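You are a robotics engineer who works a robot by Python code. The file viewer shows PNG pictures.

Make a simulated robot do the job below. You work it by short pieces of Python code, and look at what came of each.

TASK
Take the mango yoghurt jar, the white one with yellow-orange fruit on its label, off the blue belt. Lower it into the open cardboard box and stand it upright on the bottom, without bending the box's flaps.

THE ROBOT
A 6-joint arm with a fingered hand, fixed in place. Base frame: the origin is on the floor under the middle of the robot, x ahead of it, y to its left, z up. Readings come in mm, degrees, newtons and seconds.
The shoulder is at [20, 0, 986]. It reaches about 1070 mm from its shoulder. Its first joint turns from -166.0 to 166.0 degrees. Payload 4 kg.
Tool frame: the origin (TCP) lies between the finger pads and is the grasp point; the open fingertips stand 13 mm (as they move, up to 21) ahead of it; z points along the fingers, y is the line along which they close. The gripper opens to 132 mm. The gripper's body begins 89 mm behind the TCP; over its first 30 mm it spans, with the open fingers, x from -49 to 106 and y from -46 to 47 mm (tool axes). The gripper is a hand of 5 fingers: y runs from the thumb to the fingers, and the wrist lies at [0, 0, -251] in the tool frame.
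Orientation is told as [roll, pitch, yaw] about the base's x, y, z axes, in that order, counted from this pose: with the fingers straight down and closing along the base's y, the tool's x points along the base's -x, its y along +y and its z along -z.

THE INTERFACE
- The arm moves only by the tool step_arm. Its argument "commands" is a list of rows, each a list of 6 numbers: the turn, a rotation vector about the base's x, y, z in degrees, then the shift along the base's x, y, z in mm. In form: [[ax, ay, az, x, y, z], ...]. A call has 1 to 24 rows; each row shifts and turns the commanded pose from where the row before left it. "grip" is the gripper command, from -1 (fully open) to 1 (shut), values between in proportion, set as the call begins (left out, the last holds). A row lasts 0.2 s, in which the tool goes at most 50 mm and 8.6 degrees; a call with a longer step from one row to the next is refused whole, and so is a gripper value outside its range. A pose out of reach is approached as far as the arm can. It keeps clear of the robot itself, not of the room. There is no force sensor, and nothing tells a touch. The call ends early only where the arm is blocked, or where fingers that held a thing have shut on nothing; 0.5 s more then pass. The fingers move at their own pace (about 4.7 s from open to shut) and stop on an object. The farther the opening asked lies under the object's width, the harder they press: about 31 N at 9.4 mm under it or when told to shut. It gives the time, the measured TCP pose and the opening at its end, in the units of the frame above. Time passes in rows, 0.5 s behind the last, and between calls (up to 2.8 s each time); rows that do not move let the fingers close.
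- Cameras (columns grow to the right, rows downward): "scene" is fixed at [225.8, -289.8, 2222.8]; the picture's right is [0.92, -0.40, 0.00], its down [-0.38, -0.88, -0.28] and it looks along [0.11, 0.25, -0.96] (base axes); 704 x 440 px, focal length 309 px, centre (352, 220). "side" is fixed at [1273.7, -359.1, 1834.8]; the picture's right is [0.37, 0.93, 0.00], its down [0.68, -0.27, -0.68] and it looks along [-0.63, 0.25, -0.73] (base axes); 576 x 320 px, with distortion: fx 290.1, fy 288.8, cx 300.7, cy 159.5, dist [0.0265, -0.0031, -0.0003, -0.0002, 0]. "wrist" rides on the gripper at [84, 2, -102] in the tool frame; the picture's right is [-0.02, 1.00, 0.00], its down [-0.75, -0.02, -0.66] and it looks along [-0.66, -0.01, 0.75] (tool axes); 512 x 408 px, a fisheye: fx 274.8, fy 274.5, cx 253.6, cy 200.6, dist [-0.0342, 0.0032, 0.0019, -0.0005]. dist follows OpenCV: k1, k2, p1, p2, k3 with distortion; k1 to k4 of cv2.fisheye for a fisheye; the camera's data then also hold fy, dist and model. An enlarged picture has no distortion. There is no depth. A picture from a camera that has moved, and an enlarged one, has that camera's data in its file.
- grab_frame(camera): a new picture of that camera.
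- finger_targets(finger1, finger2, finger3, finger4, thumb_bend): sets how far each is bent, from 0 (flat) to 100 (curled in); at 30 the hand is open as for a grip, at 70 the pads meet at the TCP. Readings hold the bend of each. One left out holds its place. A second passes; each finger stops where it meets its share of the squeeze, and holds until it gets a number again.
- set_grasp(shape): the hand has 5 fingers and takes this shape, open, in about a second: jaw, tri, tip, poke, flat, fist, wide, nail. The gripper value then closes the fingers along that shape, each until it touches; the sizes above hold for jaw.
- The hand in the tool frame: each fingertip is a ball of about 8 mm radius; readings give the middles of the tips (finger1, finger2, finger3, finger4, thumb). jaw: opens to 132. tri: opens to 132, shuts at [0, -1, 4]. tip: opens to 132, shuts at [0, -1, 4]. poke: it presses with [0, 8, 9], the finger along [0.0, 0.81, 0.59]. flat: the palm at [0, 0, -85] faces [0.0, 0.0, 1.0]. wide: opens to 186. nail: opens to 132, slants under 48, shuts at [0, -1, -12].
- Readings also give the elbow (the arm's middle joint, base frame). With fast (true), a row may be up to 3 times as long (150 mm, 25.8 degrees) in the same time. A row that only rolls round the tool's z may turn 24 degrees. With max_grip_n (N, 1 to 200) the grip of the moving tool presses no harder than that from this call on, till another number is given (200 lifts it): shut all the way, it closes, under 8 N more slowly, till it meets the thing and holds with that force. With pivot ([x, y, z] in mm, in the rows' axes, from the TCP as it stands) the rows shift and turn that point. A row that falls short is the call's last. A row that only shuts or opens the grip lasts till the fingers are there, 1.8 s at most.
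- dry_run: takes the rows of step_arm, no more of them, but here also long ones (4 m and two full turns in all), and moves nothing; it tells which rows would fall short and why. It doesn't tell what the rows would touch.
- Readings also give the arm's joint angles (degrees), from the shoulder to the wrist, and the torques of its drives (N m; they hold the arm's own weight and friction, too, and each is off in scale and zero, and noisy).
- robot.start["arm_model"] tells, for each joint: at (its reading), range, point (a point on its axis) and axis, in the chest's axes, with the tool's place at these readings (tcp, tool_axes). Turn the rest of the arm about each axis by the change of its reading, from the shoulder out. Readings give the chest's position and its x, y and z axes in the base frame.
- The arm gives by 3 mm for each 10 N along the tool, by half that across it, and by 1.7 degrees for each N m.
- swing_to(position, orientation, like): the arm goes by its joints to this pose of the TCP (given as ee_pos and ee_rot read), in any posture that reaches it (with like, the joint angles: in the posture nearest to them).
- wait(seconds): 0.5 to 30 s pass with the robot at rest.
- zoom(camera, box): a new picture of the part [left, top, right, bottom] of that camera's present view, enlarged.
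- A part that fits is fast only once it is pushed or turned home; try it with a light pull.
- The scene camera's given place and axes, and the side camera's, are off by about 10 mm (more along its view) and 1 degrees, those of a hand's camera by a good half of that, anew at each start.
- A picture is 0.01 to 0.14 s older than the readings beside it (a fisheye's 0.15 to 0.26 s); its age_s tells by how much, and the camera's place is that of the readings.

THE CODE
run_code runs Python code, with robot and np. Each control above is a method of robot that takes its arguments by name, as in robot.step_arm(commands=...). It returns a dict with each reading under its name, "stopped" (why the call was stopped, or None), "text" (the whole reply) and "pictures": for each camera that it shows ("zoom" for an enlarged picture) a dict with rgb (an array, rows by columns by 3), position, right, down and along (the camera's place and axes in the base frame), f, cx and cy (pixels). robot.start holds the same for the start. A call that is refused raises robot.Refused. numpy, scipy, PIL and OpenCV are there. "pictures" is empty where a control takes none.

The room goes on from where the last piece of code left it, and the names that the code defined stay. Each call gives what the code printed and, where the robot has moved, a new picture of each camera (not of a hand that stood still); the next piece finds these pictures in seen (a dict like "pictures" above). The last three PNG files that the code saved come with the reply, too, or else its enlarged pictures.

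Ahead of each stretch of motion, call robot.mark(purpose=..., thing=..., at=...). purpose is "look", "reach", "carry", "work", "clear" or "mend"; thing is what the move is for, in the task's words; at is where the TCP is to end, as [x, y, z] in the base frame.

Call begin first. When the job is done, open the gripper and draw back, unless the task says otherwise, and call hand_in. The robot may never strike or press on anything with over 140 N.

Request:
begin()

```text
The code runs in /workdir/runs/start0.
time: 0.0
ee_pos: [505.4, 270.9, 1154.7]
ee_rot: [0.0, 0.1, -0.1]
gripper_width: 131.8
shape: jaw
bend: [30.0, 30.0, 30.0, 30.0, 30.0]
fingertips: [[35.4, 74.1, 4.9], [12.2, 73.9, 4.7], [-12.1, 73.7, 4.7], [-34.8, 73.5, 5.4], [-0.8, -75.8, 3.1]]
joint angles: [-29.2, 20.5, 0.0, 74.4, -0.1, 85.1, -60.6]
joint torques: [2.48, -21.97, 0.23, -8.2, 0.2, -0.14, 0.1]
elbow: [192.6, 97.6, 1395.6]
chest position: [0.3, -0.9, 985.5]
chest axes: [[1.0, 0.0, 0.0], [0.0, 1.0, 0.0], [0.0, 0.0, 1.0]]
at 0 s; pictures: scene, wrist, side
```

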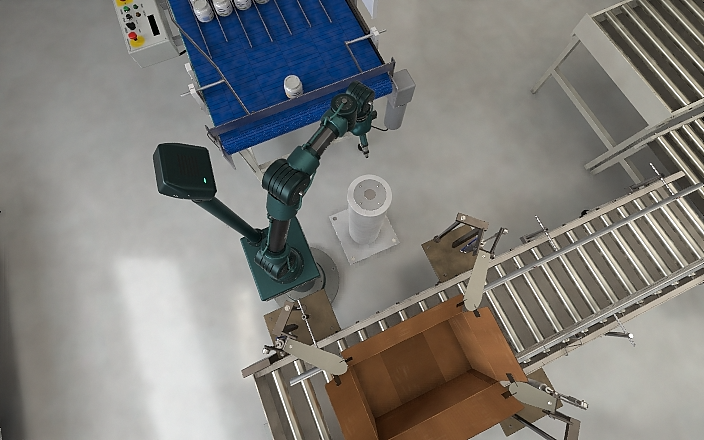

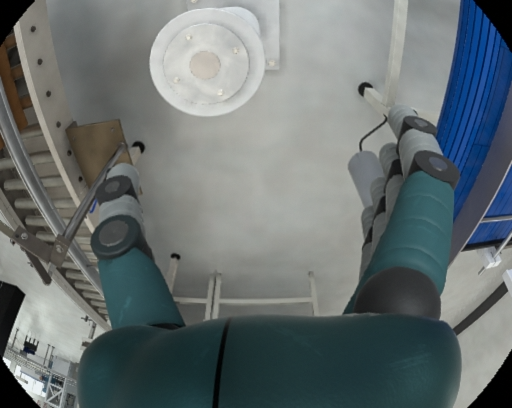

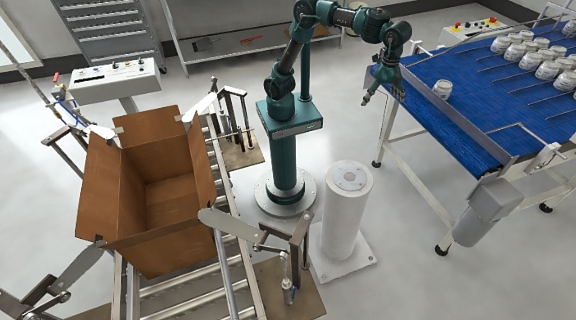

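```python
from PIL import Image
import cv2, os
print(robot.start.keys())
print(robot.start['arm_model'])
for k,v in robot.start['pictures'].items():
    print(k,{a:b for a,b in v.items() if a!='rgb'})
z1=robot.zoom(camera='scene',box=[255,55,335,115])['pictures']['zoom']
z2=robot.zoom(camera='side',box=[412,66,472,111])['pictures']['zoom']
z3=robot.zoom(camera='side',box=[476,20,576,100])['pictures']['zoom']
for z in (z1,z2,z3): print(z['rgb'].shape,{a:b for a,b in z.items() if a!='rgb'})
```

```text
dict_keys(['stopped', 'text', 'time', 'ee_pos', 'ee_rot', 'gripper_width', 'shape', 'bend', 'fingertips', 'joint angles', 'joint torques', 'elbow', 'chest position', 'chest axes', 'pictures', 'arm_model'])
{'at': [-29.24, 20.48, 0.0, 74.39, -0.11, 85.13, -60.65], 'range': [[-164.0, 164.0], [-84.0, 118.0], [0.0, 0.0], [2.0, 147.0], [-84.0, 84.0], [-115.0, 115.0], [-172.0, 172.0]], 'point': [[20.0, 0.0, -176.1], [20.0, 0.0, 0.0], [61.7, 23.3, 127.8], [191.8, 96.2, 411.9], [432.3, 230.8, 428.9], [505.3, 271.9, 421.7], [505.3, 271.9, 351.7]], 'axis': [[0.0, 0.0, -1.0], [-0.4885, 0.8726, 0.0], [0.0, 0.0, 0.0], [-0.4885, 0.8726, 0.0], [-0.0741, -0.0415, -0.9964], [-0.4902, 0.8716, 0.0002], [-0.0002, 0.0001, -1.0]], 'slides': [False, False, False, False, False, False, False], 'tcp': [505.3, 271.9, 170.4], 'tool_axes': [[-1.0, 0.0, 0.0002], [0.0, 1.0, 0.0001], [-0.0002, 0.0001, -1.0]]}
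scene {'position': array([ 225.8, -289.8, 2222.8]), 'right': array([ 0.9171, -0.3986,  0.    ]), 'down': array([-0.3831, -0.8815, -0.2761]), 'along': array([ 0.1101,  0.2532, -0.9611]), 'f': 308.6, 'cx': 352.0, 'cy': 220.0, 'age_s': 0.054}
wrist {'position': array([ 421.4,  272.7, 1258.8]), 'right': array([ 1.960e-02,  9.998e-01, -6.000e-04]), 'down': array([ 0.7524, -0.0144,  0.6585]), 'along': array([ 0.6584, -0.0134, -0.7526]), 'f': 274.8, 'cx': 253.6, 'cy': 200.6, 'fy': 274.5, 'dist': array([-0.0342,  0.0032,  0.0019, -0.0005]), 'model': 'fisheye', 'age_s': 0.245}
side {'position': array([1273.7, -359.1, 1834.8]), 'right': array([0.3673, 0.9301, 0.    ]), 'down': array([ 0.6798, -0.2684, -0.6825]), 'along': array([-0.6348,  0.2507, -0.7309]), 'f': 290.1, 'cx': 300.7, 'cy': 159.5, 'fy': 288.8, 'dist': array([ 0.0265, -0.0031, -0.0003, -0.0002,  0.    ]), 'model': 'radial', 'age_s': 0.069}
(440, 704, 3) {'position': array([ 225.8, -289.8, 2222.8]), 'right': array([ 0.9171, -0.3986,  0.    ]), 'down': array([-0.3831, -0.8815, -0.2761]), 'along': array([ 0.1101,  0.2532, -0.9611]), 'f': 2262.9, 'cx': 770.0, 'cy': 1210.0, 'age_s': 0.054}
(320, 576, 3) {'position': array([1273.7, -359.1, 1834.8]), 'right': array([0.3673, 0.9301, 0.    ]), 'down': array([ 0.6798, -0.2684, -0.6825]), 'along': array([-0.6348,  0.2507, -0.7309]), 'f': 2061.1, 'cx': -708.1, 'cy': 662.5, 'age_s': 0.069}
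(320, 576, 3) {'position': array([1273.7, -359.1, 1834.8]), 'right': array([0.3673, 0.9301, 0.    ]), 'down': array([ 0.6798, -0.2684, -0.6825]), 'along': array([-0.6348,  0.2507, -0.7309]), 'f': 1166.0, 'cx': -601.5, 'cy': 554.8, 'age_s': 0.069}
at 0 s; pictures: 002_zoom.png, 003_zoom.png, 004_zoom.png
```

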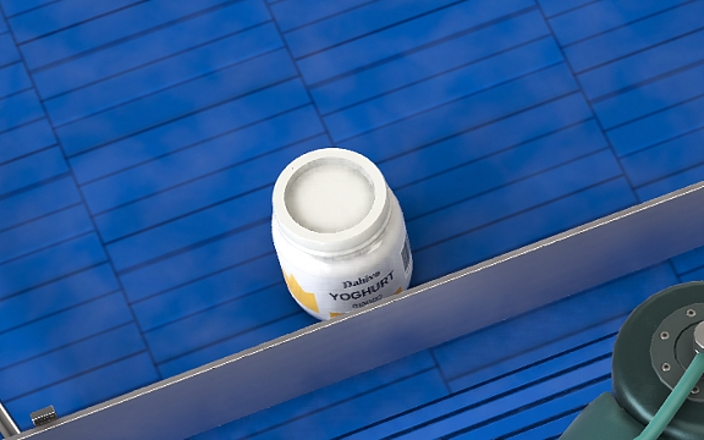

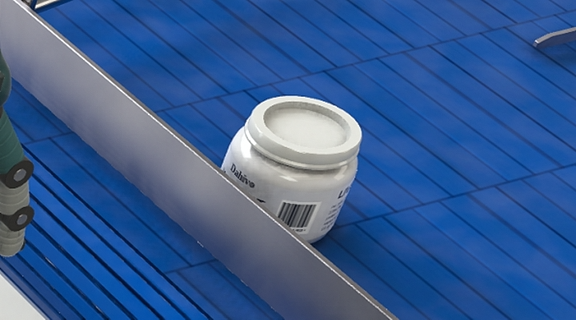

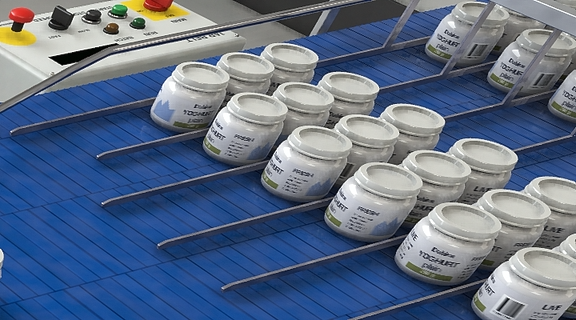

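```python
def ray(p,u,v):
    fx=p['f']; fy=p.get('fy',fx)
    K=np.array([[fx,0,p['cx']],[0,fy,p['cy']],[0,0,1.]])
    pt=np.array([[[u,v]]],float)
    if p.get('model')=='fisheye': x,y=cv2.fisheye.undistortPoints(pt,K,np.array(p['dist'],float))[0,0]
    elif p.get('dist') is not None: x,y=cv2.undistortPoints(pt,K,np.array(p['dist'],float))[0,0]
    else: x,y=(u-p['cx'])/fx,(v-p['cy'])/fy
    d=np.array(p['along'])+x*np.array(p['right'])+y*np.array(p['down'])
    return np.array(p['position'],float),d/np.linalg.norm(d)
def tri(*rs):
    A=np.zeros((3,3));b=np.zeros(3)
    for o,d in rs:
        M=np.eye(3)-np.outer(d,d);A+=M;b+=M@o
    P=np.linalg.solve(A,b)
    return P.round(1),[round(float(np.linalg.norm(np.cross(P-o,d))),1) for o,d in rs]
def onz(r,z):
    o,d=r; return (o+d*(z-o[2])/d[2]).round(1)
def proj(p,P):
    P=np.atleast_2d(np.array(P,float))-np.array(p['position'])
    X=np.stack([P@np.array(p['right']),P@np.array(p['down']),P@np.array(p['along'])],1)
    fx=p['f']; fy=p.get('fy',fx)
    K=np.array([[fx,0,p['cx']],[0,fy,p['cy']],[0,0,1.]])
    if p.get('model')=='fisheye': return cv2.fisheye.projectPoints(X[None],np.zeros(3),np.zeros(3),K,np.array(p['dist'],float))[0][0]
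    return cv2.projectPoints(X,np.zeros(3),np.zeros(3),K,np.array(p.get('dist',np.zeros(5)),float))[0][:,0]
P,e=tri(ray(z1,331,195),ray(z2,304,126));print(P,e)
print(np.linalg.norm(onz(ray(z1,273,197),P[2])-onz(ray(z1,388,192),P[2])),np.linalg.norm(onz(ray(z2,249,118),P[2])-onz(ray(z2,361,134),P[2])))
print(np.linalg.norm(onz(ray(z1,273,243),P[2]-40)-onz(ray(z1,405,232),P[2]-40)))
b1=robot.zoom(camera='scene',box=[300,270,572,440])['pictures']['zoom']
b2=robot.zoom(camera='side',box=[20,90,300,290])['pictures']['zoom']
b3=robot.zoom(camera='side',box=[340,20,500,120])['pictures']['zoom']
for n,b in (('b1',b1),('b2',b2),('b3',b3)):
    Image.fromarray(b['rgb']).resize((b['rgb'].shape[1]*2,b['rgb'].shape[0]*2),Image.LANCZOS).save(n+'.png')
```

```text
[ 374.8  740.3 1044.5] [6.8, 6.8]
71.41855501198549 73.62295837576754
84.34293094267
at 0 s; pictures: b1.png, b2.png, b3.png
```

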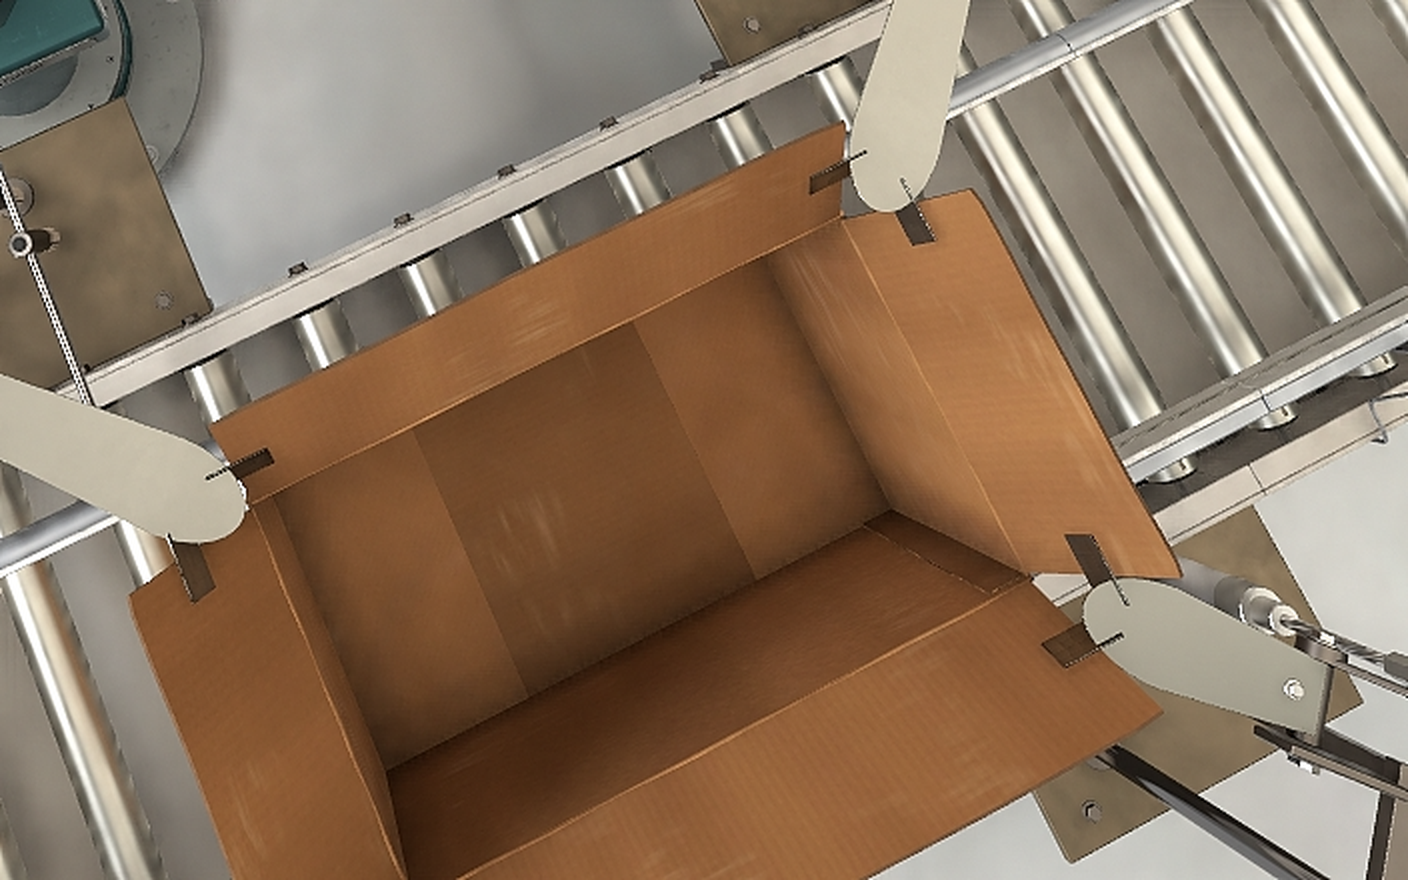

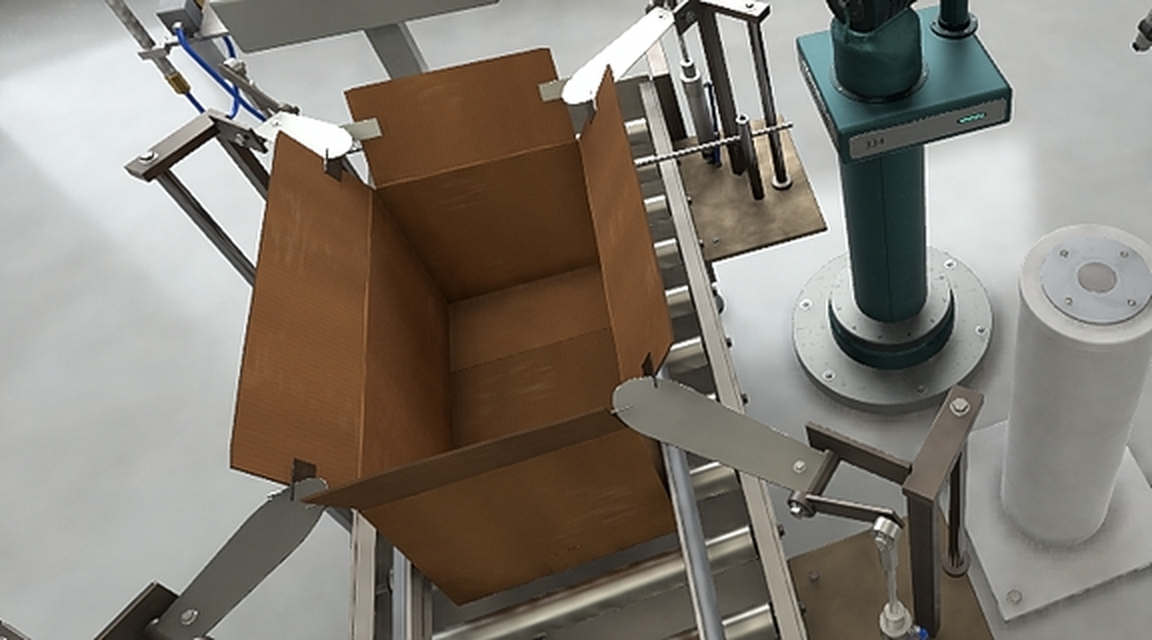

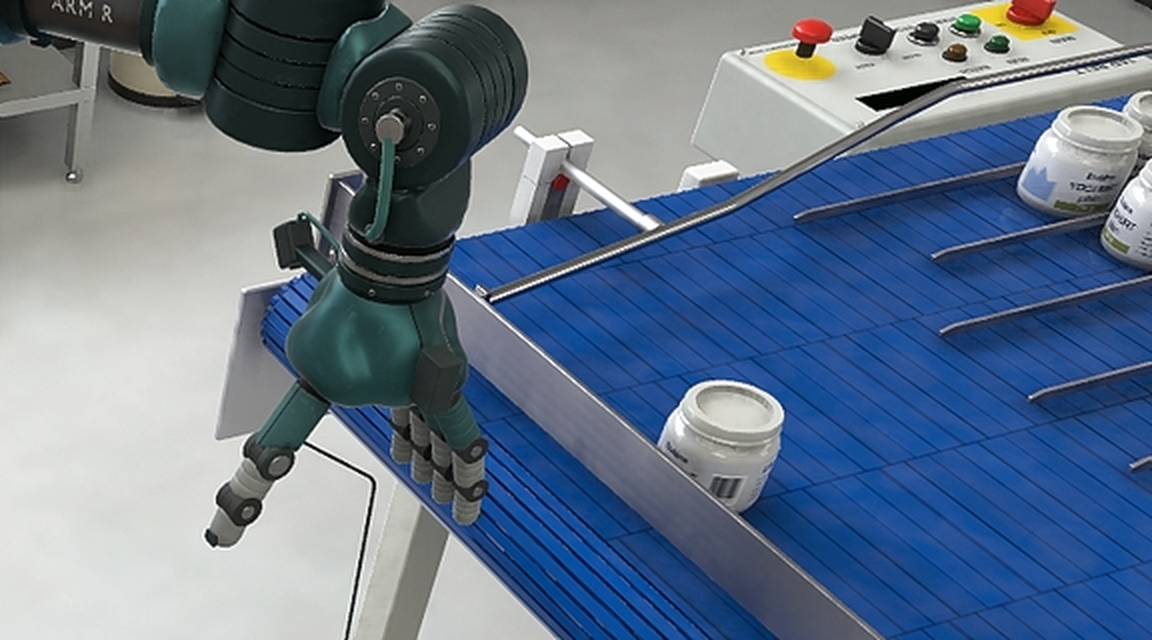

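```python
pairs={'fold xl yh':((254,505),(580,140)),'fold xh yl':((1031,577),(358,507)),'bot xl yl':((386,771),(449,302)),'bot flap':((528,696),(452,372)),
'flap yh xl':((210,425),(609,65)),'flap yh xh':((843,123),(672,340)),'flap xl yh':((130,597),(549,48)),'flap xh yl':((1181,577),(302,498)),'flap yl xh':((1162,711),(231,467))}
def h(a): return ((a[0]+.5)/2-.5,(a[1]+.5)/2-.5)
for k,(a,b) in pairs.items(): print(k,tri(ray(b1,*h(a)),ray(b2,*h(b))))
def save(n,b,s=2): Image.fromarray(b['rgb']).resize((b['rgb'].shape[1]*s,b['rgb'].shape[0]*s),Image.LANCZOS).save(n+'.png')
c1=robot.zoom(camera='scene',box=[170,20,430,180])['pictures']['zoom']
c2=robot.zoom(camera='side',box=[310,40,576,260])['pictures']['zoom']
c3=robot.zoom(camera='scene',box=[230,130,430,310])['pictures']['zoom']
save('c1',c1);save('c2',c2);save('c3',c3)
```

```text
fold xl yh (array([ 128.2, -481.8,  920.6]), [3.5, 3.5])
fold xh yl (array([ 634.7, -760.9,  921. ]), [2.6, 2.6])
bot xl yl (array([ 130.1, -755.9,  666.7]), [3.5, 3.5])
bot flap (array([ 266.7, -757. ,  658.8]), [2.0, 2.0])
flap yh xl (array([ 129.2, -408. , 1037.6]), [1.5, 1.5])
flap yh xh (array([ 629.2, -408.6, 1031.5]), [2.5, 2.5])
flap xl yh (array([  36.5, -485.6, 1024.2]), [2.9, 2.9])
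flap xh yl (array([ 689.5, -757.2, 1040. ]), [1.7, 1.7])
flap yl xh (array([ 633.6, -818.9, 1043.8]), [2.1, 2.1])
at 0 s; pictures: c1.png, c2.png, c3.png
```

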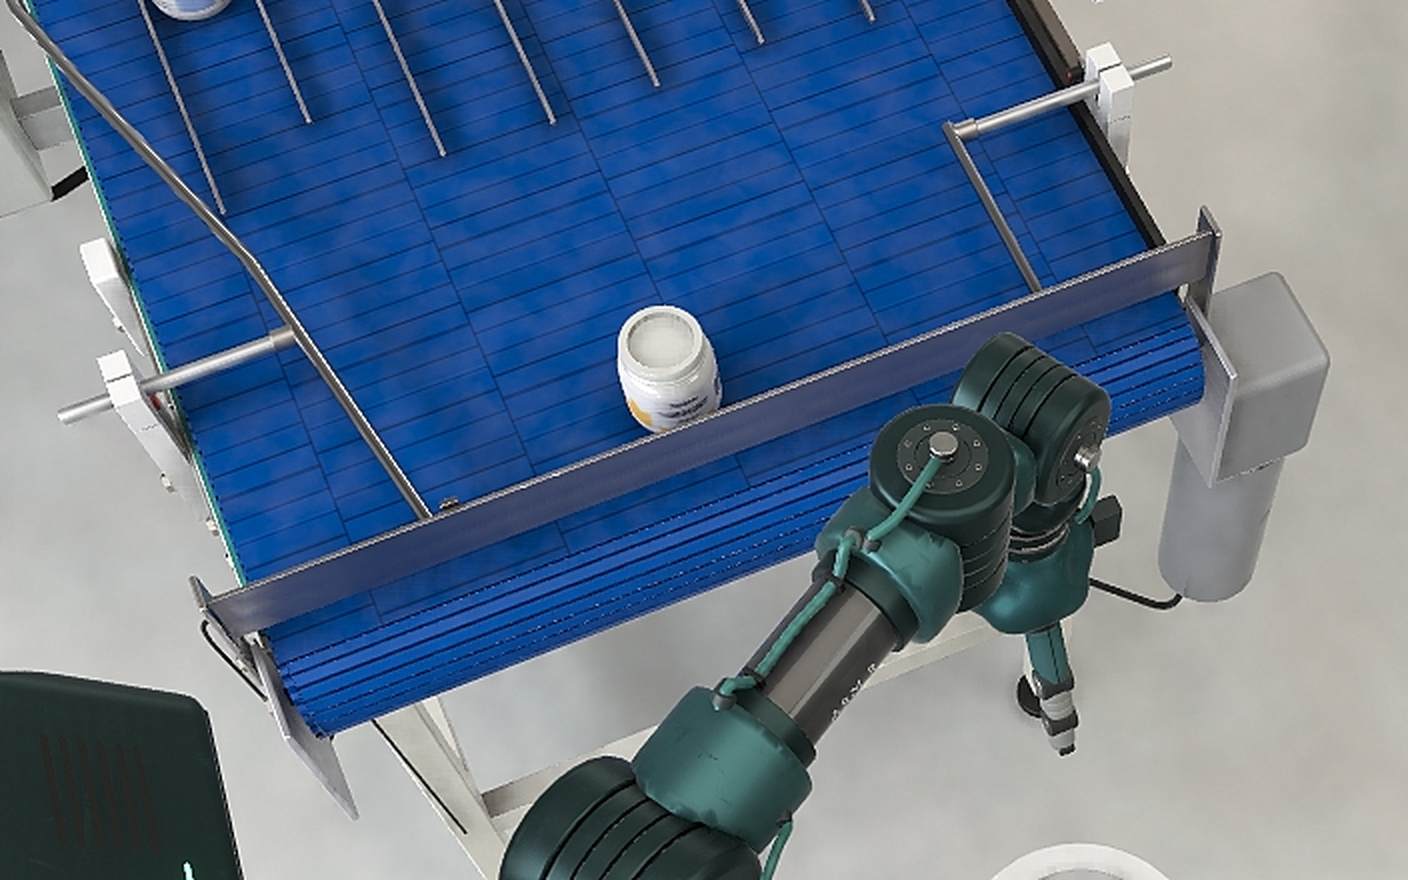

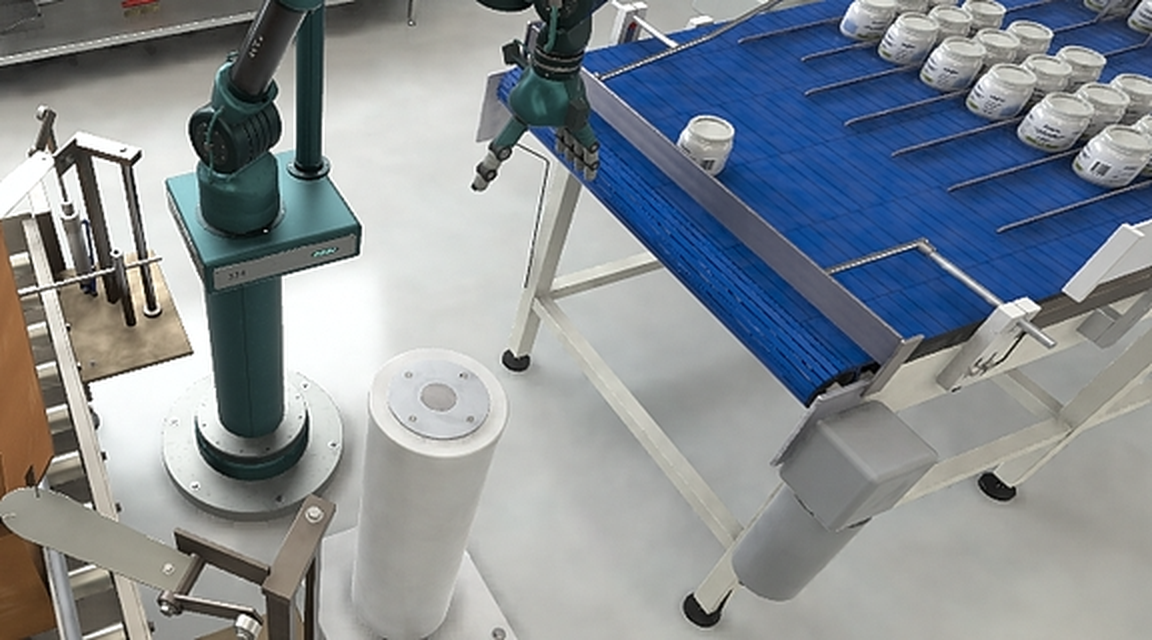

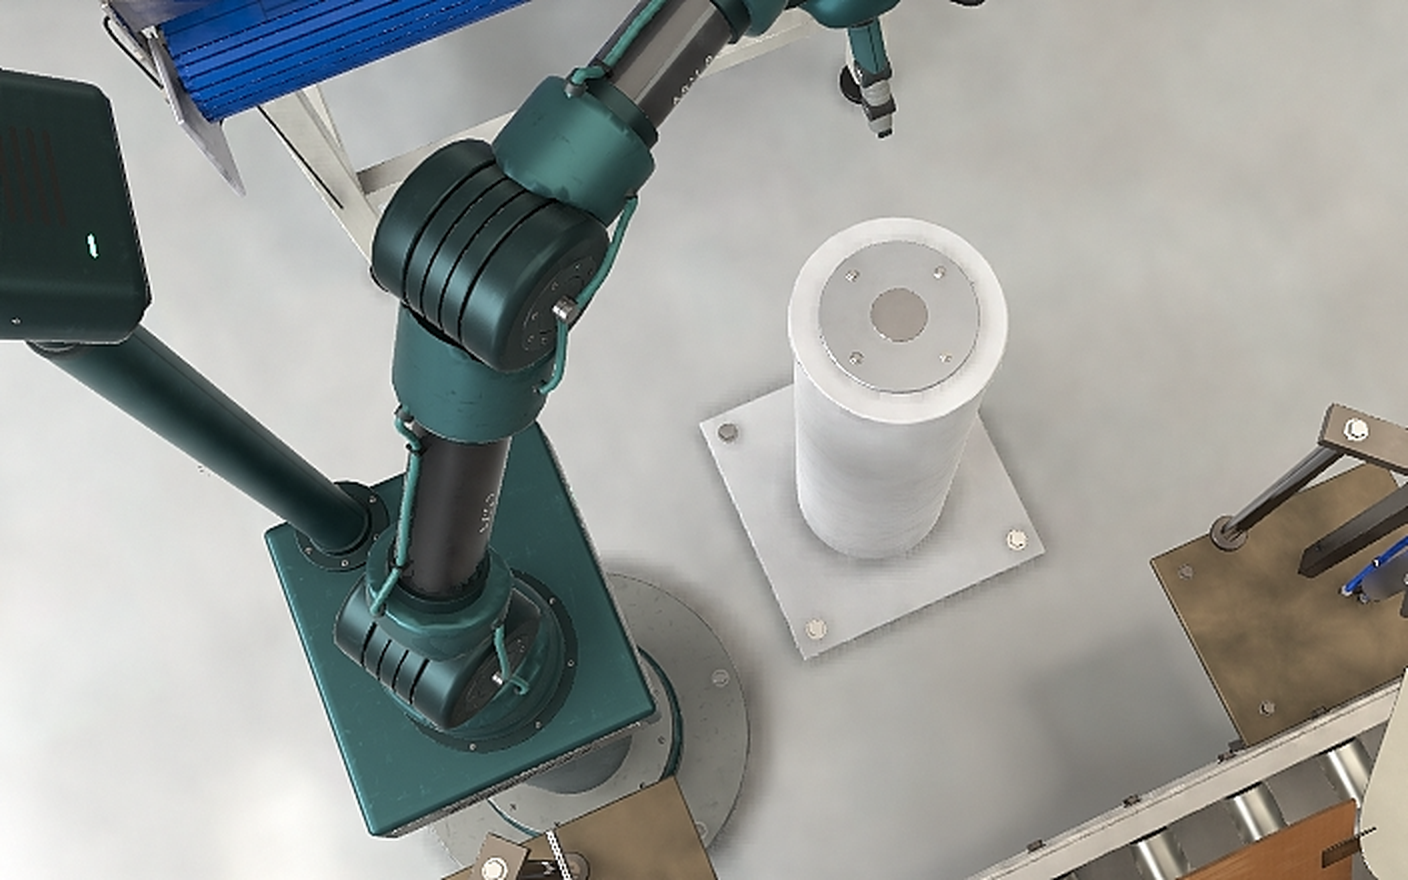

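```python
for a,b in [((1206,232),(903,341)),((1203,207),(920,335)),((222,213),(739,41)),((309,122),(803,59)),((443,155),(806,94)),((554,123),(846,124)),((657,85),(893,154)),((761,42),(949,189)),((872,20),(999,230)),((949,128),(922,243))]:
    print(tri(ray(c1,*h(a)),ray(c2,*h(b))))
w0=robot.start['pictures']['wrist']
print('pillar',tri(ray(c3,*h((899,315))),ray(c2,*h((438,397)))),tri(ray(c3,*h((899,315))),ray(c2,*h((438,397))),ray(w0,205,65)))
print('thumb',tri(ray(c3,*h((882,122))),ray(b3,*h((223,532)))), np.array([505.4+.8,270.9-75.8,1154.7-3.1]))
print('pillar bolt',tri(ray(c3,*h((1016,539))),ray(c2,*h((497,633)))))
d1=robot.zoom(camera='wrist',box=[130,0,290,128])['pictures']['zoom']
d2=robot.zoom(camera='side',box=[300,150,400,210])['pictures']['zoom']
d3=robot.zoom(camera='wrist',box=[0,100,200,300])['pictures']['zoom']
save('d1',d1);save('d2',d2);save('d3',d3)
```

```text
(array([ 852.9,  669.1, 1023.2]), [1.6, 1.6])
(array([ 857.6,  687.4, 1032. ]), [1.8, 1.8])
(array([  64.5, 1093.3,  982.6]), [12.9, 12.9])
(array([ 168.3, 1165.3,  979.7]), [13.1, 13.1])
(array([ 270.5, 1079.2,  976.6]), [10.9, 10.9])
(array([ 377.3, 1073.1,  975.3]), [9.8, 9.8])
(array([ 481.2, 1076.1,  975.2]), [9.3, 9.3])
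(array([ 590.4, 1086.6,  972.3]), [8.3, 8.3])
(array([ 698.5, 1071.2,  970.3]), [8.2, 8.2])
(array([ 699.9,  885.2, 1004.1]), [4.3, 4.3])
pillar (array([529.7, 184.4, 760.1]), [0.8, 0.8]) (array([529.4, 183.4, 761. ]), [0.2, 1.7, 1.5])
thumb (array([ 501. ,  206.7, 1160.5]), [1.2, 1.2]) [ 506.2  195.1 1151.6]
pillar bolt (array([707.9, 123.5, 266.4]), [141.7, 141.7])
at 0 s; pictures: d1.png, d2.png, d3.png
```

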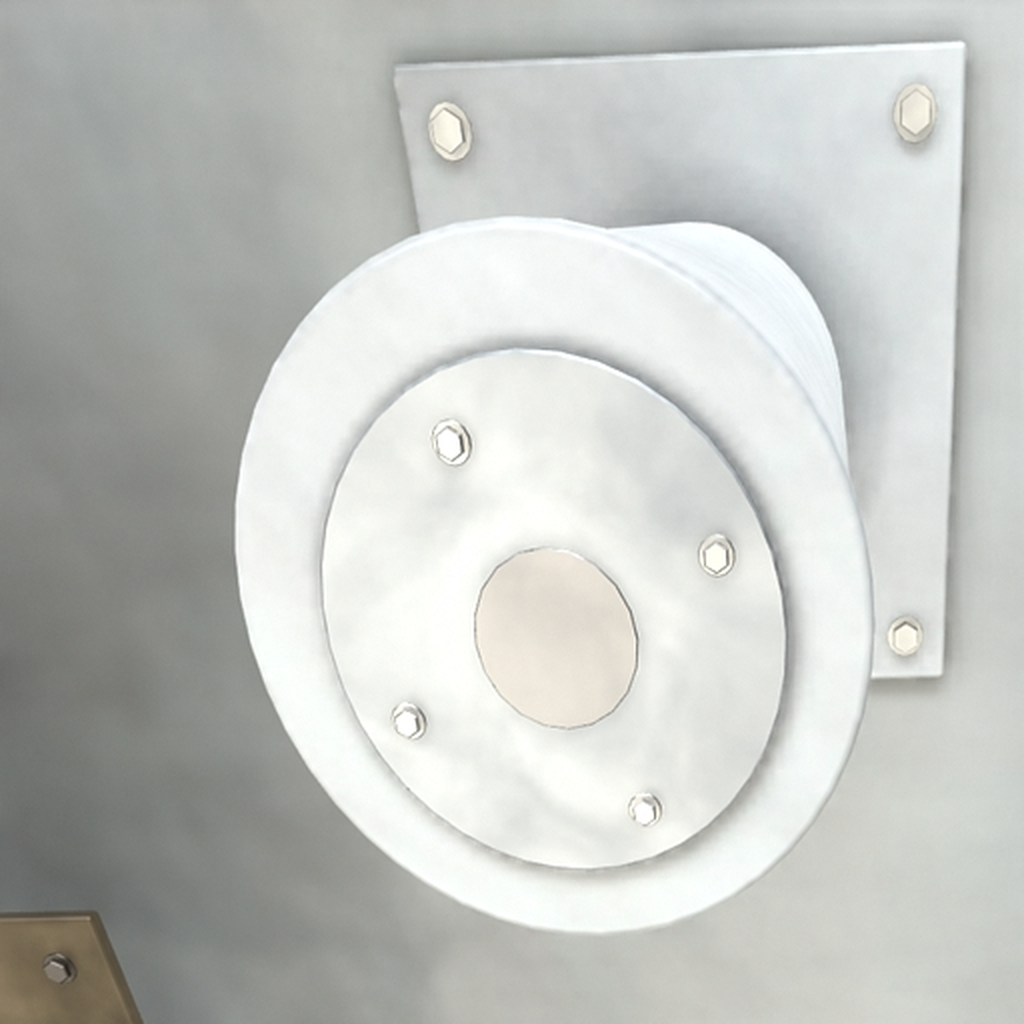

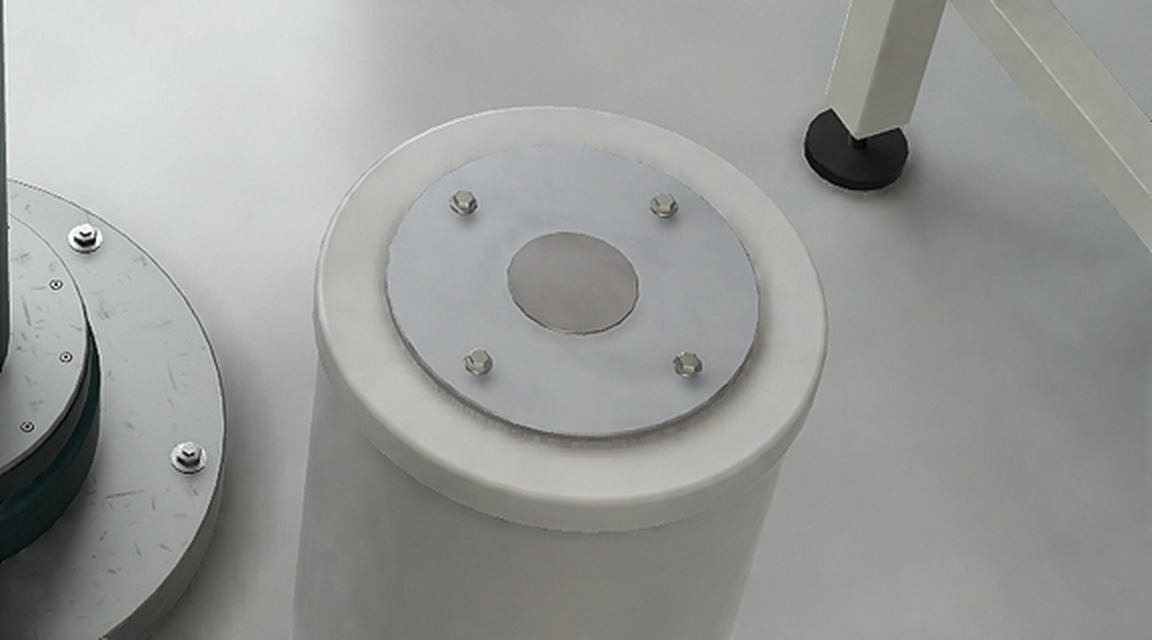

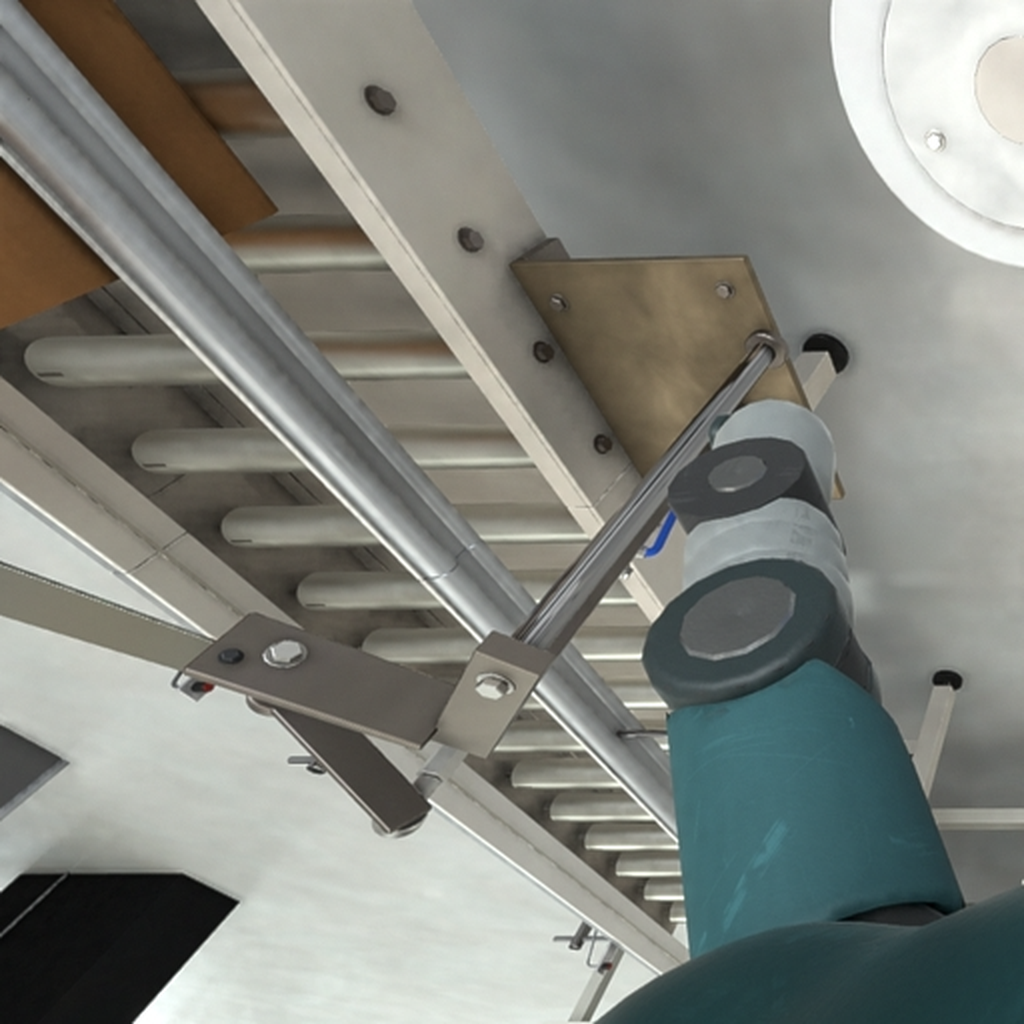

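```python
from scipy.optimize import least_squares
from scipy.spatial.transform import Rotation as Rot
R0=np.diag([-1.,1,-1])
def Rtool(rot): return Rot.from_euler('xyz',rot,degrees=True).as_matrix()@R0
for p in (z1,b1,c1,c3): p['cam']='scene'
for p in (z2,z3,b2,b3,c2,d2): p['cam']='side'
for p in (w0,d1,d3): p['cam']='wrist'; p['Rt']=Rtool(robot.start['ee_rot'])
OBS={}
def add(n,*o): OBS.setdefault(n,[]).extend([(p,ray(p,*uv)) for p,uv in o])
for k,(a,b) in pairs.items():
    if k not in('flap yh xh',): add(k,(b1,h(a)),(b2,h(b)))
for i,(a,b) in enumerate([((222,213),(739,41)),((309,122),(803,59)),((443,155),(806,94)),((554,123),(846,124)),((657,85),(893,154)),((761,42),(949,189)),((872,20),(999,230))]): add('lane%d'%i,(c1,h(a)),(c2,h(b)))
add('guide',(c1,h((949,128))),(c2,h((922,243))))
add('lid',(z1,(331,195)),(z2,(304,126)))
add('pil',(c3,h((899,315))),(d2,h((573,283))),(d1,h((556,638))))
add('pb1',(c3,h((856,358))),(d2,h((464,202))),(d1,h((450,442))))
add('pb2',(c3,h((852,275))),(d2,h((664,205))),(d1,h((715,555))))
add('pb3',(c3,h((939,272))),(d2,h((687,363))),(d1,h((644,809))))
add('pb4',(c3,h((946,357))),(d2,h((478,361))),(d1,h((407,721))))
add('fb1',(c3,h((816,629))),(d1,h((448,130))))
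add('fb2',(c3,h((728,432))),(d1,h((914,113))))
add('fb3',(c3,h((1016,539))),(b2,h((1014,597))))
add('post',(c3,h((1356,428))),(b2,h((960,405))),(d3,h((492,686))))
add('thumb',(c3,h((882,122))),(b3,h((223,532))))
add('j5cap',(c1,h((943,444))),(b3,h((390,127))))
KNOWN={'thumb':(np.array([506.2,195.1,1151.6]),np.array([2.5,2.5,2.5])),'j5cap':(np.array([432.3+.0741*58,230+.0415*58,985.5+428.9+58]),np.array([2.5,2.5,25]))}
EQ=[(['lane%d'%i for i in range(7)],2,1.5),(['pb1','pb2','pb3','pb4'],2,.5),(['fb1','fb2','fb3'],2,.5),(['fold xl yh','fold xh yl'],2,2)]
def corr(x,p,r):
    i={'scene':0,'side':6,'wrist':12}[p['cam']]
    t=x[i:i+3];w=np.radians(x[i+3:i+6])
    if p['cam']=='wrist': t=p['Rt']@t;w=p['Rt']@w
    return r[0]+t,Rot.from_rotvec(w).apply(r[1])
def BA(verbose=True):
    global X,PT
    names=list(OBS)
    x0=np.r_[np.zeros(18),np.concatenate([tri(*[r for p,r in OBS[n]])[0] if len(OBS[n])>1 else KNOWN[n][0] for n in names])]
    def f(x):
        res=[x[0:3]/8,x[3:6]/.6,x[6:9]/8,x[9:12]/.6,x[12:15]/4,x[15:18]/.4]
        P={n:x[18+3*i:21+3*i] for i,n in enumerate(names)}
        for n in names:
            for p,r in OBS[n]:
                o,d=corr(x,p,r);v=P[n]-o
                res.append((v/np.linalg.norm(v)-d)/(0.0012 if p['cam']!='wrist' else .002))
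        for n,(k,s) in KNOWN.items(): res.append((P[n]-k)/s)
        for ns,ax,s in EQ:
            v=np.array([P[n][ax] for n in ns]);res.append((v-v.mean())/s)
        return np.concatenate(res)
    s=least_squares(f,x0,loss='soft_l1',f_scale=2)
    X=s.x[:18];PT={n:s.x[18+3*i:21+3*i] for i,n in enumerate(names)}
    sd=np.sqrt(np.diag(np.linalg.inv(s.jac.T@s.jac)))
    print(X.round(2),s.cost)
    if verbose:
        for i,n in enumerate(names): print(n,PT[n].round(1),sd[18+3*i:21+3*i].round(1),[round(float(np.linalg.norm(np.cross(PT[n]-corr(X,p,r)[0],corr(X,p,r)[1]))),1) for p,r in OBS[n]])
BA()
def cray(p,uv): return corr(X,p,ray(p,*uv))
def cp(p):
    q=dict(p)
    for k in ('right','down','along'): q['position'],q[k]=corr(X,p,(np.array(p['position'],float),np.array(p[k],float)))
    return q
save('z1',z1);save('z2',z2,3)
```

```text
[ -5.27 -20.46  -5.72   0.23  -0.12  -0.26  -0.92   3.85  -2.53  -0.32
  -0.51   0.95   2.8   -3.85  -3.11   0.38  -0.2    0.15] 83.7139723612986
fold xl yh [ 123.4 -501.7  896.4] [5.5 5.3 6.2] [1.0, 1.2]
fold xh yl [ 635.6 -783.2  896.3] [5.9 6.1 6.3] [1.4, 0.9]
bot xl yl [ 124.5 -781.8  632.4] [7.1 6.9 9.1] [0.5, 0.6]
bot flap [ 263.4 -782.   625.5] [6.7 6.7 8.8] [0.8, 0.7]
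flap yh xl [ 124.6 -426.5 1016.7] [5.  4.9 5.5] [0.3, 0.4]
flap xl yh [  30.2 -506.  1001. ] [5.6 5.4 6.2] [0.1, 0.1]
flap xh yl [ 690.  -778.6 1017.9] [5.8 6.  5.9] [0.7, 0.5]
flap yl xh [ 633.6 -842.2 1021. ] [6.  6.3 6.2] [0.8, 0.5]
lane0 [  64.1 1065.7  977.6] [6.9 8.2 6. ] [0.5, 1.2]
lane1 [ 168.2 1134.6  977.5] [6.8 8.4 6. ] [0.8, 1.3]
lane2 [ 270.7 1047.9  977.1] [6.2 7.6 6. ] [0.7, 0.7]
lane3 [ 377.  1041.3  977.1] [6.  7.5 6. ] [0.5, 0.5]
lane4 [ 480.  1044.7  977.4] [5.9 7.4 6. ] [0.4, 0.6]
lane5 [ 588.4 1053.1  977.3] [5.9 7.5 6. ] [0.2, 0.2]
lane6 [ 695.5 1036.8  977.2] [5.8 7.5 6. ] [1.2, 0.9]
guide [ 697.7  856.3 1008. ] [5.1 6.6 5.7] [1.3, 1.0]
lid [ 374.5  717.7 1040.6] [4.7 5.6 5. ] [0.1, 0.1]
pil [530.6 171.2 747.9] [3.5 3.7 5. ] [1.1, 0.6, 0.3]
pb1 [471.2 145.4 749.6] [3.5 3.7 4.7] [0.8, 0.6, 0.2]
pb2 [505.3 230.8 749.6] [3.5 3.8 4.7] [0.7, 0.7, 0.2]
pb3 [590.2 196.9 749.6] [3.5 3.8 4.7] [0.7, 0.4, 0.2]
pb4 [556.6 110.9 749.5] [3.5 3.7 4.7] [2.5, 0.6, 0.5]
fb1 [367.6   9.3  37.2] [ 6.   6.4 13. ] [0.6, 0.6]
fb2 [366.5 334.5  37.2] [ 5.9  7.4 13. ] [1.2, 0.9]
fb3 [692.5   9.8  37.2] [ 5.8  6.8 13. ] [2.4, 1.7]
post [ 795.4 -156.7  983.5] [3.8 3.7 3.9] [0.9, 0.4, 0.2]
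thumb [ 502.   191.8 1151.7] [2.8 2.7 2.3] [1.3, 0.8]
j5cap [ 455.9  283.1 1371.1] [3.3 3.8 3.7] [7.8, 4.6]
at 0 s; pictures: z1.png, z2.png
```

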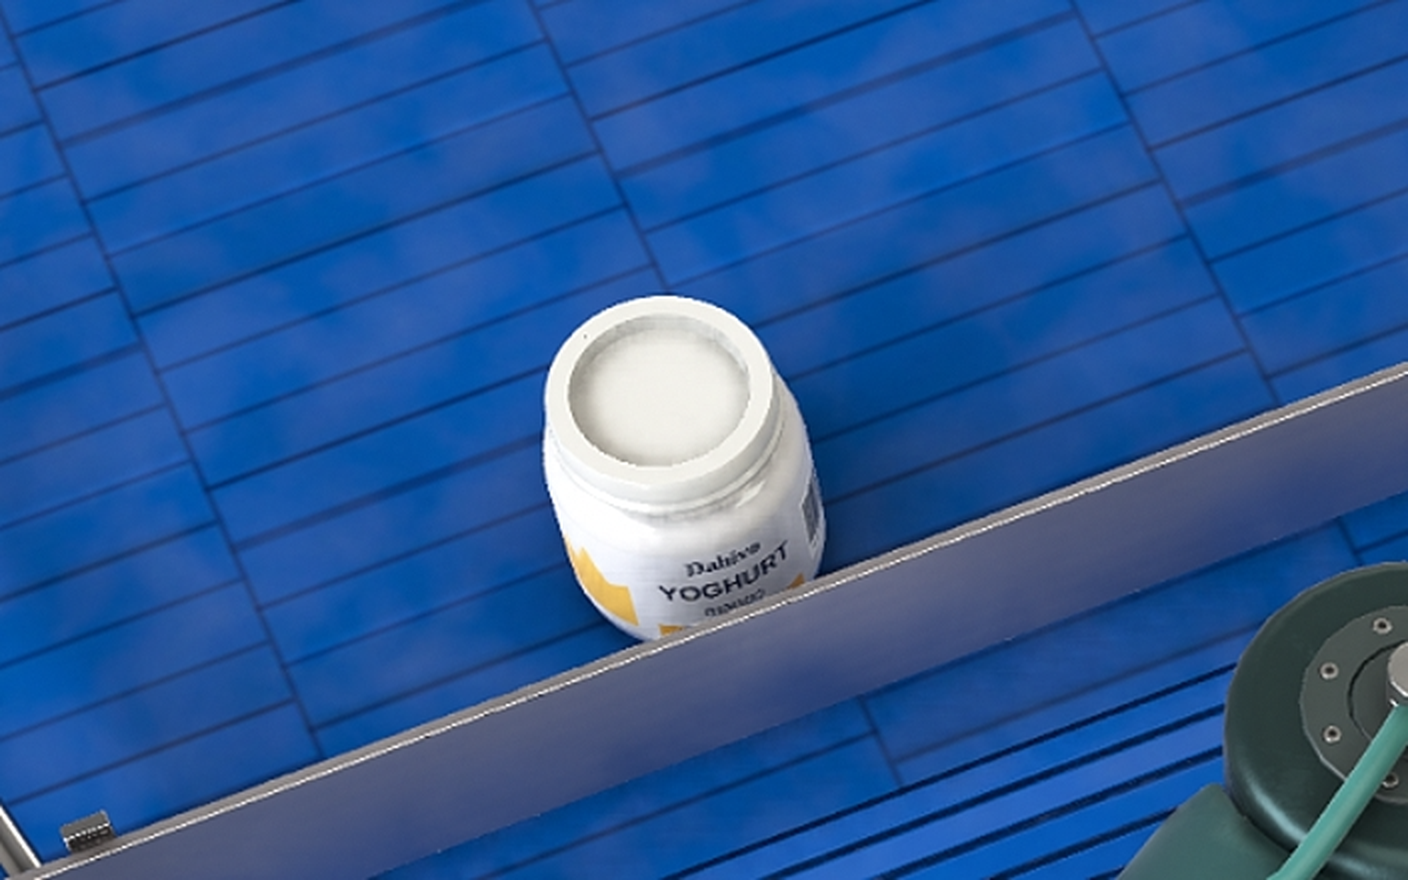

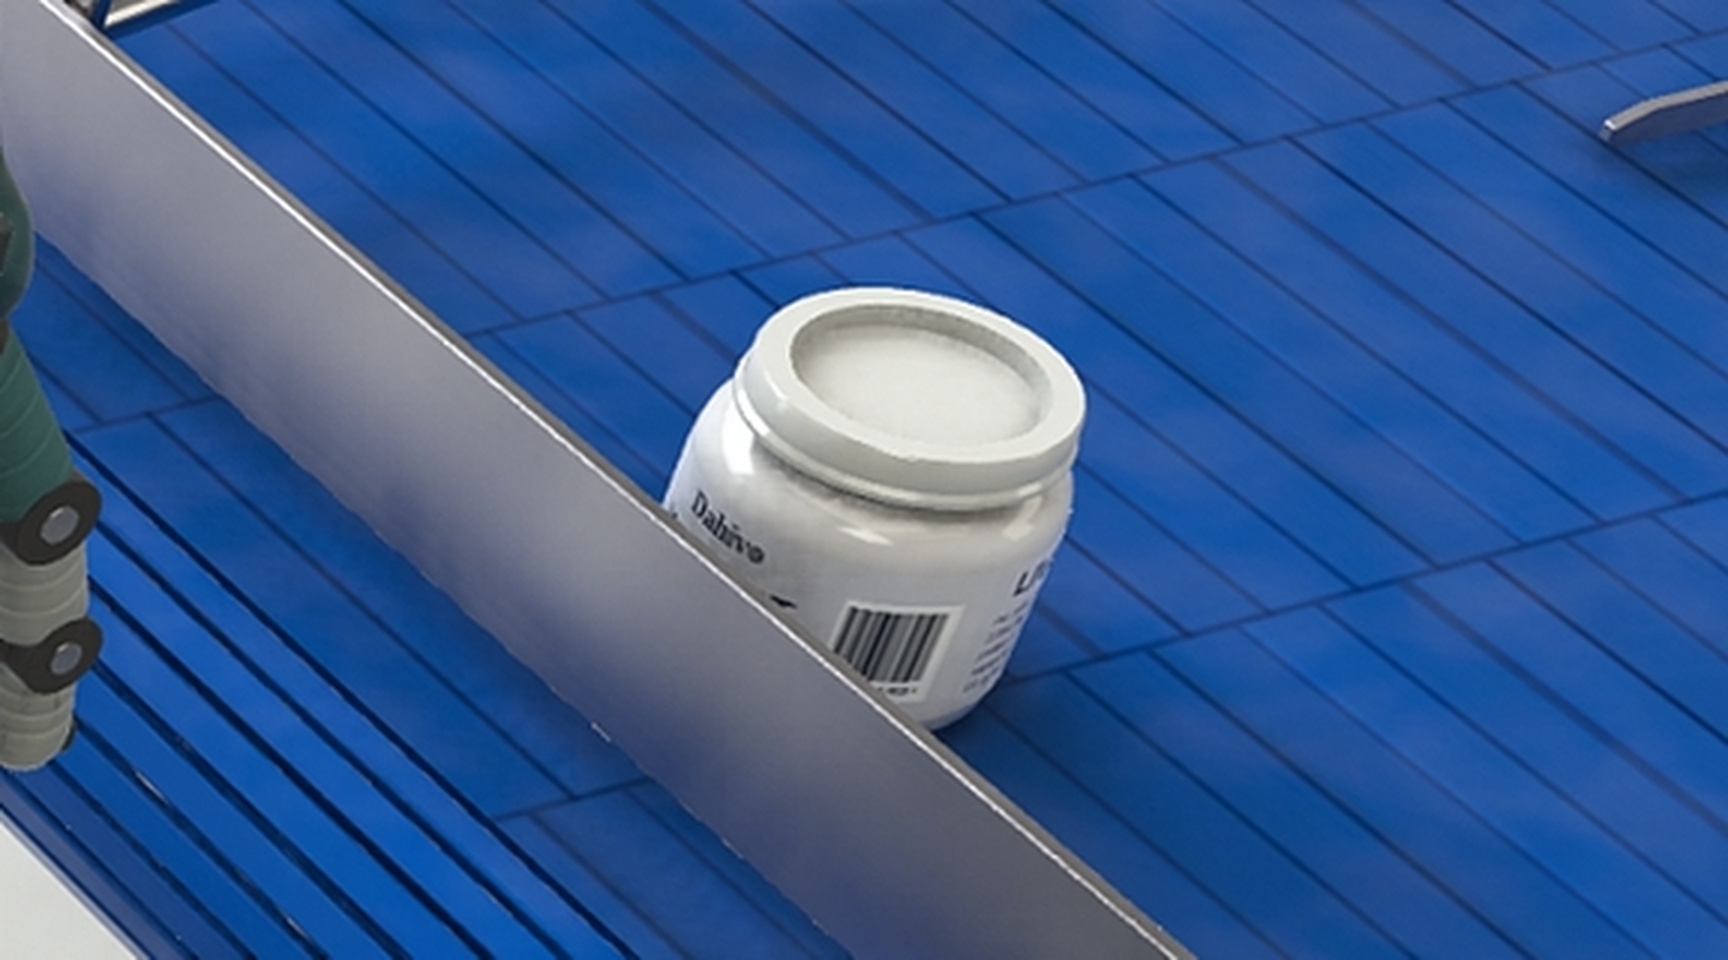

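```python
del OBS['j5cap'],KNOWN['j5cap']
add('j6cap',(c1,h((1091,461))),(b3,h((389,128))))
add('beltA',(z1,h((898,787))),(z2,((497+.5)/3-.5,(818+.5)/3-.5)))
BA()
j6=np.array([505.4,270.9,1154.7+251.3]);ax=np.array([-0.4902,0.8716,0])
v=PT['j6cap']-j6;print(v@ax,v-ax*(v@ax))
print('rail', [onz(cray(z1,h(a)),1020) for a in [(45,868),(640,645),(1400,370)]],[onz(cray(z2,(a[0]/3,a[1]/3)),1020) for a in [(100,35),(665,510),(1180,950)]])
print(robot.dry_run(commands=[[0,0,90,-131,455,-20],[0,0,0,0,0,-145]])['text'])
```

```text
[ 0.59 -9.01 -1.46 -0.02  0.12 -0.61  0.87  3.39 -3.31 -0.39 -0.52  0.63
  0.01 -0.17 -3.    0.27 -0.17  0.26] 7.419375461858782
fold xl yh [ 122.  -496.7  894.1] [5.2 4.8 5.8] [0.8, 1.1]
fold xh yl [ 634.4 -781.9  894.6] [5.7 5.8 5.9] [1.0, 0.7]
bot xl yl [ 119.9 -779.3  627.7] [6.9 6.5 8.6] [0.2, 0.2]
bot flap [ 259.8 -780.1  621.3] [6.6 6.3 8.3] [0.1, 0.1]
flap yh xl [ 123.9 -420.9 1014.2] [4.7 4.5 5.3] [0.7, 1.0]
flap xl yh [  28.2 -500.3  998.1] [5.4 5.  5.8] [0.1, 0.2]
flap xh yl [ 689.6 -776.7 1017.6] [5.6 5.6 5.6] [1.0, 0.6]
flap yl xh [ 632.7 -840.3 1020.7] [5.8 5.9 5.9] [0.3, 0.2]
lane0 [  72.5 1074.1  974.3] [6.3 7.7 5.9] [0.8, 1.1]
lane1 [ 177.2 1141.9  974.2] [6.3 7.9 5.9] [0.4, 0.9]
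lane2 [ 279.4 1054.6  973.8] [5.7 7.2 5.9] [0.3, 0.6]
lane3 [ 385.7 1047.1  973.8] [5.5 7.  5.8] [0.3, 0.5]
lane4 [ 488.9 1049.7  974. ] [5.4 7.  5.8] [0.3, 0.4]
lane5 [ 597.4 1057.2  973.9] [5.5 7.  5.8] [0.4, 0.3]
lane6 [ 704.4 1040.1  973.8] [5.4 7.1 5.8] [1.5, 1.1]
guide [ 705.6  860.  1004.6] [4.7 6.1 5.6] [1.3, 1.1]
lid [ 381.4  723.6 1038. ] [4.2 5.2 5. ] [0.7, 0.7]
pil [533.8 175.2 744.3] [3.  3.3 4.9] [1.0, 0.4, 0.4]
pb1 [474.1 149.5 746. ] [3.  3.2 4.6] [0.3, 0.5, 0.2]
pb2 [508.6 235.1 746. ] [3.  3.4 4.6] [0.3, 0.5, 0.2]
pb3 [593.8 200.8 746. ] [3.  3.3 4.6] [0.6, 0.1, 0.2]
pb4 [559.7 114.5 745.9] [3.  3.3 4.6] [1.8, 0.5, 0.4]
fb1 [368.   12.7  24. ] [ 5.7  5.9 12.9] [0.7, 0.6]
fb2 [368.1 340.6  24.1] [ 5.5  6.8 12.9] [0.4, 0.3]
fb3 [693.3  12.2  24.1] [ 5.4  6.2 12.8] [1.2, 0.9]
post [ 798.1 -154.6  981.6] [3.4 3.4 3.8] [0.5, 0.4, 0.4]
thumb [ 506.1  195.6 1151. ] [2.1 2.2 2.3] [0.7, 0.6]
j6cap [ 527.9  232.1 1402.8] [2.6 2.8 2.9] [0.1, 0.1]
beltA [406.6 618.2 960.5] [3.8 4.7 5. ] [0.7, 0.7]
-44.848333545777955 [ 0.54987307  0.30836096 -3.16624734]
rail [array([ 148.7,  654.4, 1020. ]), array([ 343.7,  654.6, 1020. ]), array([ 600.3,  651.3, 1020. ])] [array([ 164.7,  659.7, 1020. ]), array([ 384.7,  659.4, 1020. ]), array([ 555.2,  657.5, 1020. ])]
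would fall short: row 1, 2 (row 1: joint 5 at its end (1 is at the shoulder); short by 144.0 mm and 28.0 degrees; no clear posture reaches the last pose from here; it does with the tool turned by [30.0, 0.0, 0.0] degrees about the base axes)
fingertips at the last pose, as now bent (base frame): [[300.0, 692.0, 986.0], [300.0, 715.0, 986.0], [300.0, 739.0, 986.0], [300.0, 762.0, 986.0], [450.0, 727.0, 988.0]]
at 0 s; pictures: scene, wrist, side
```

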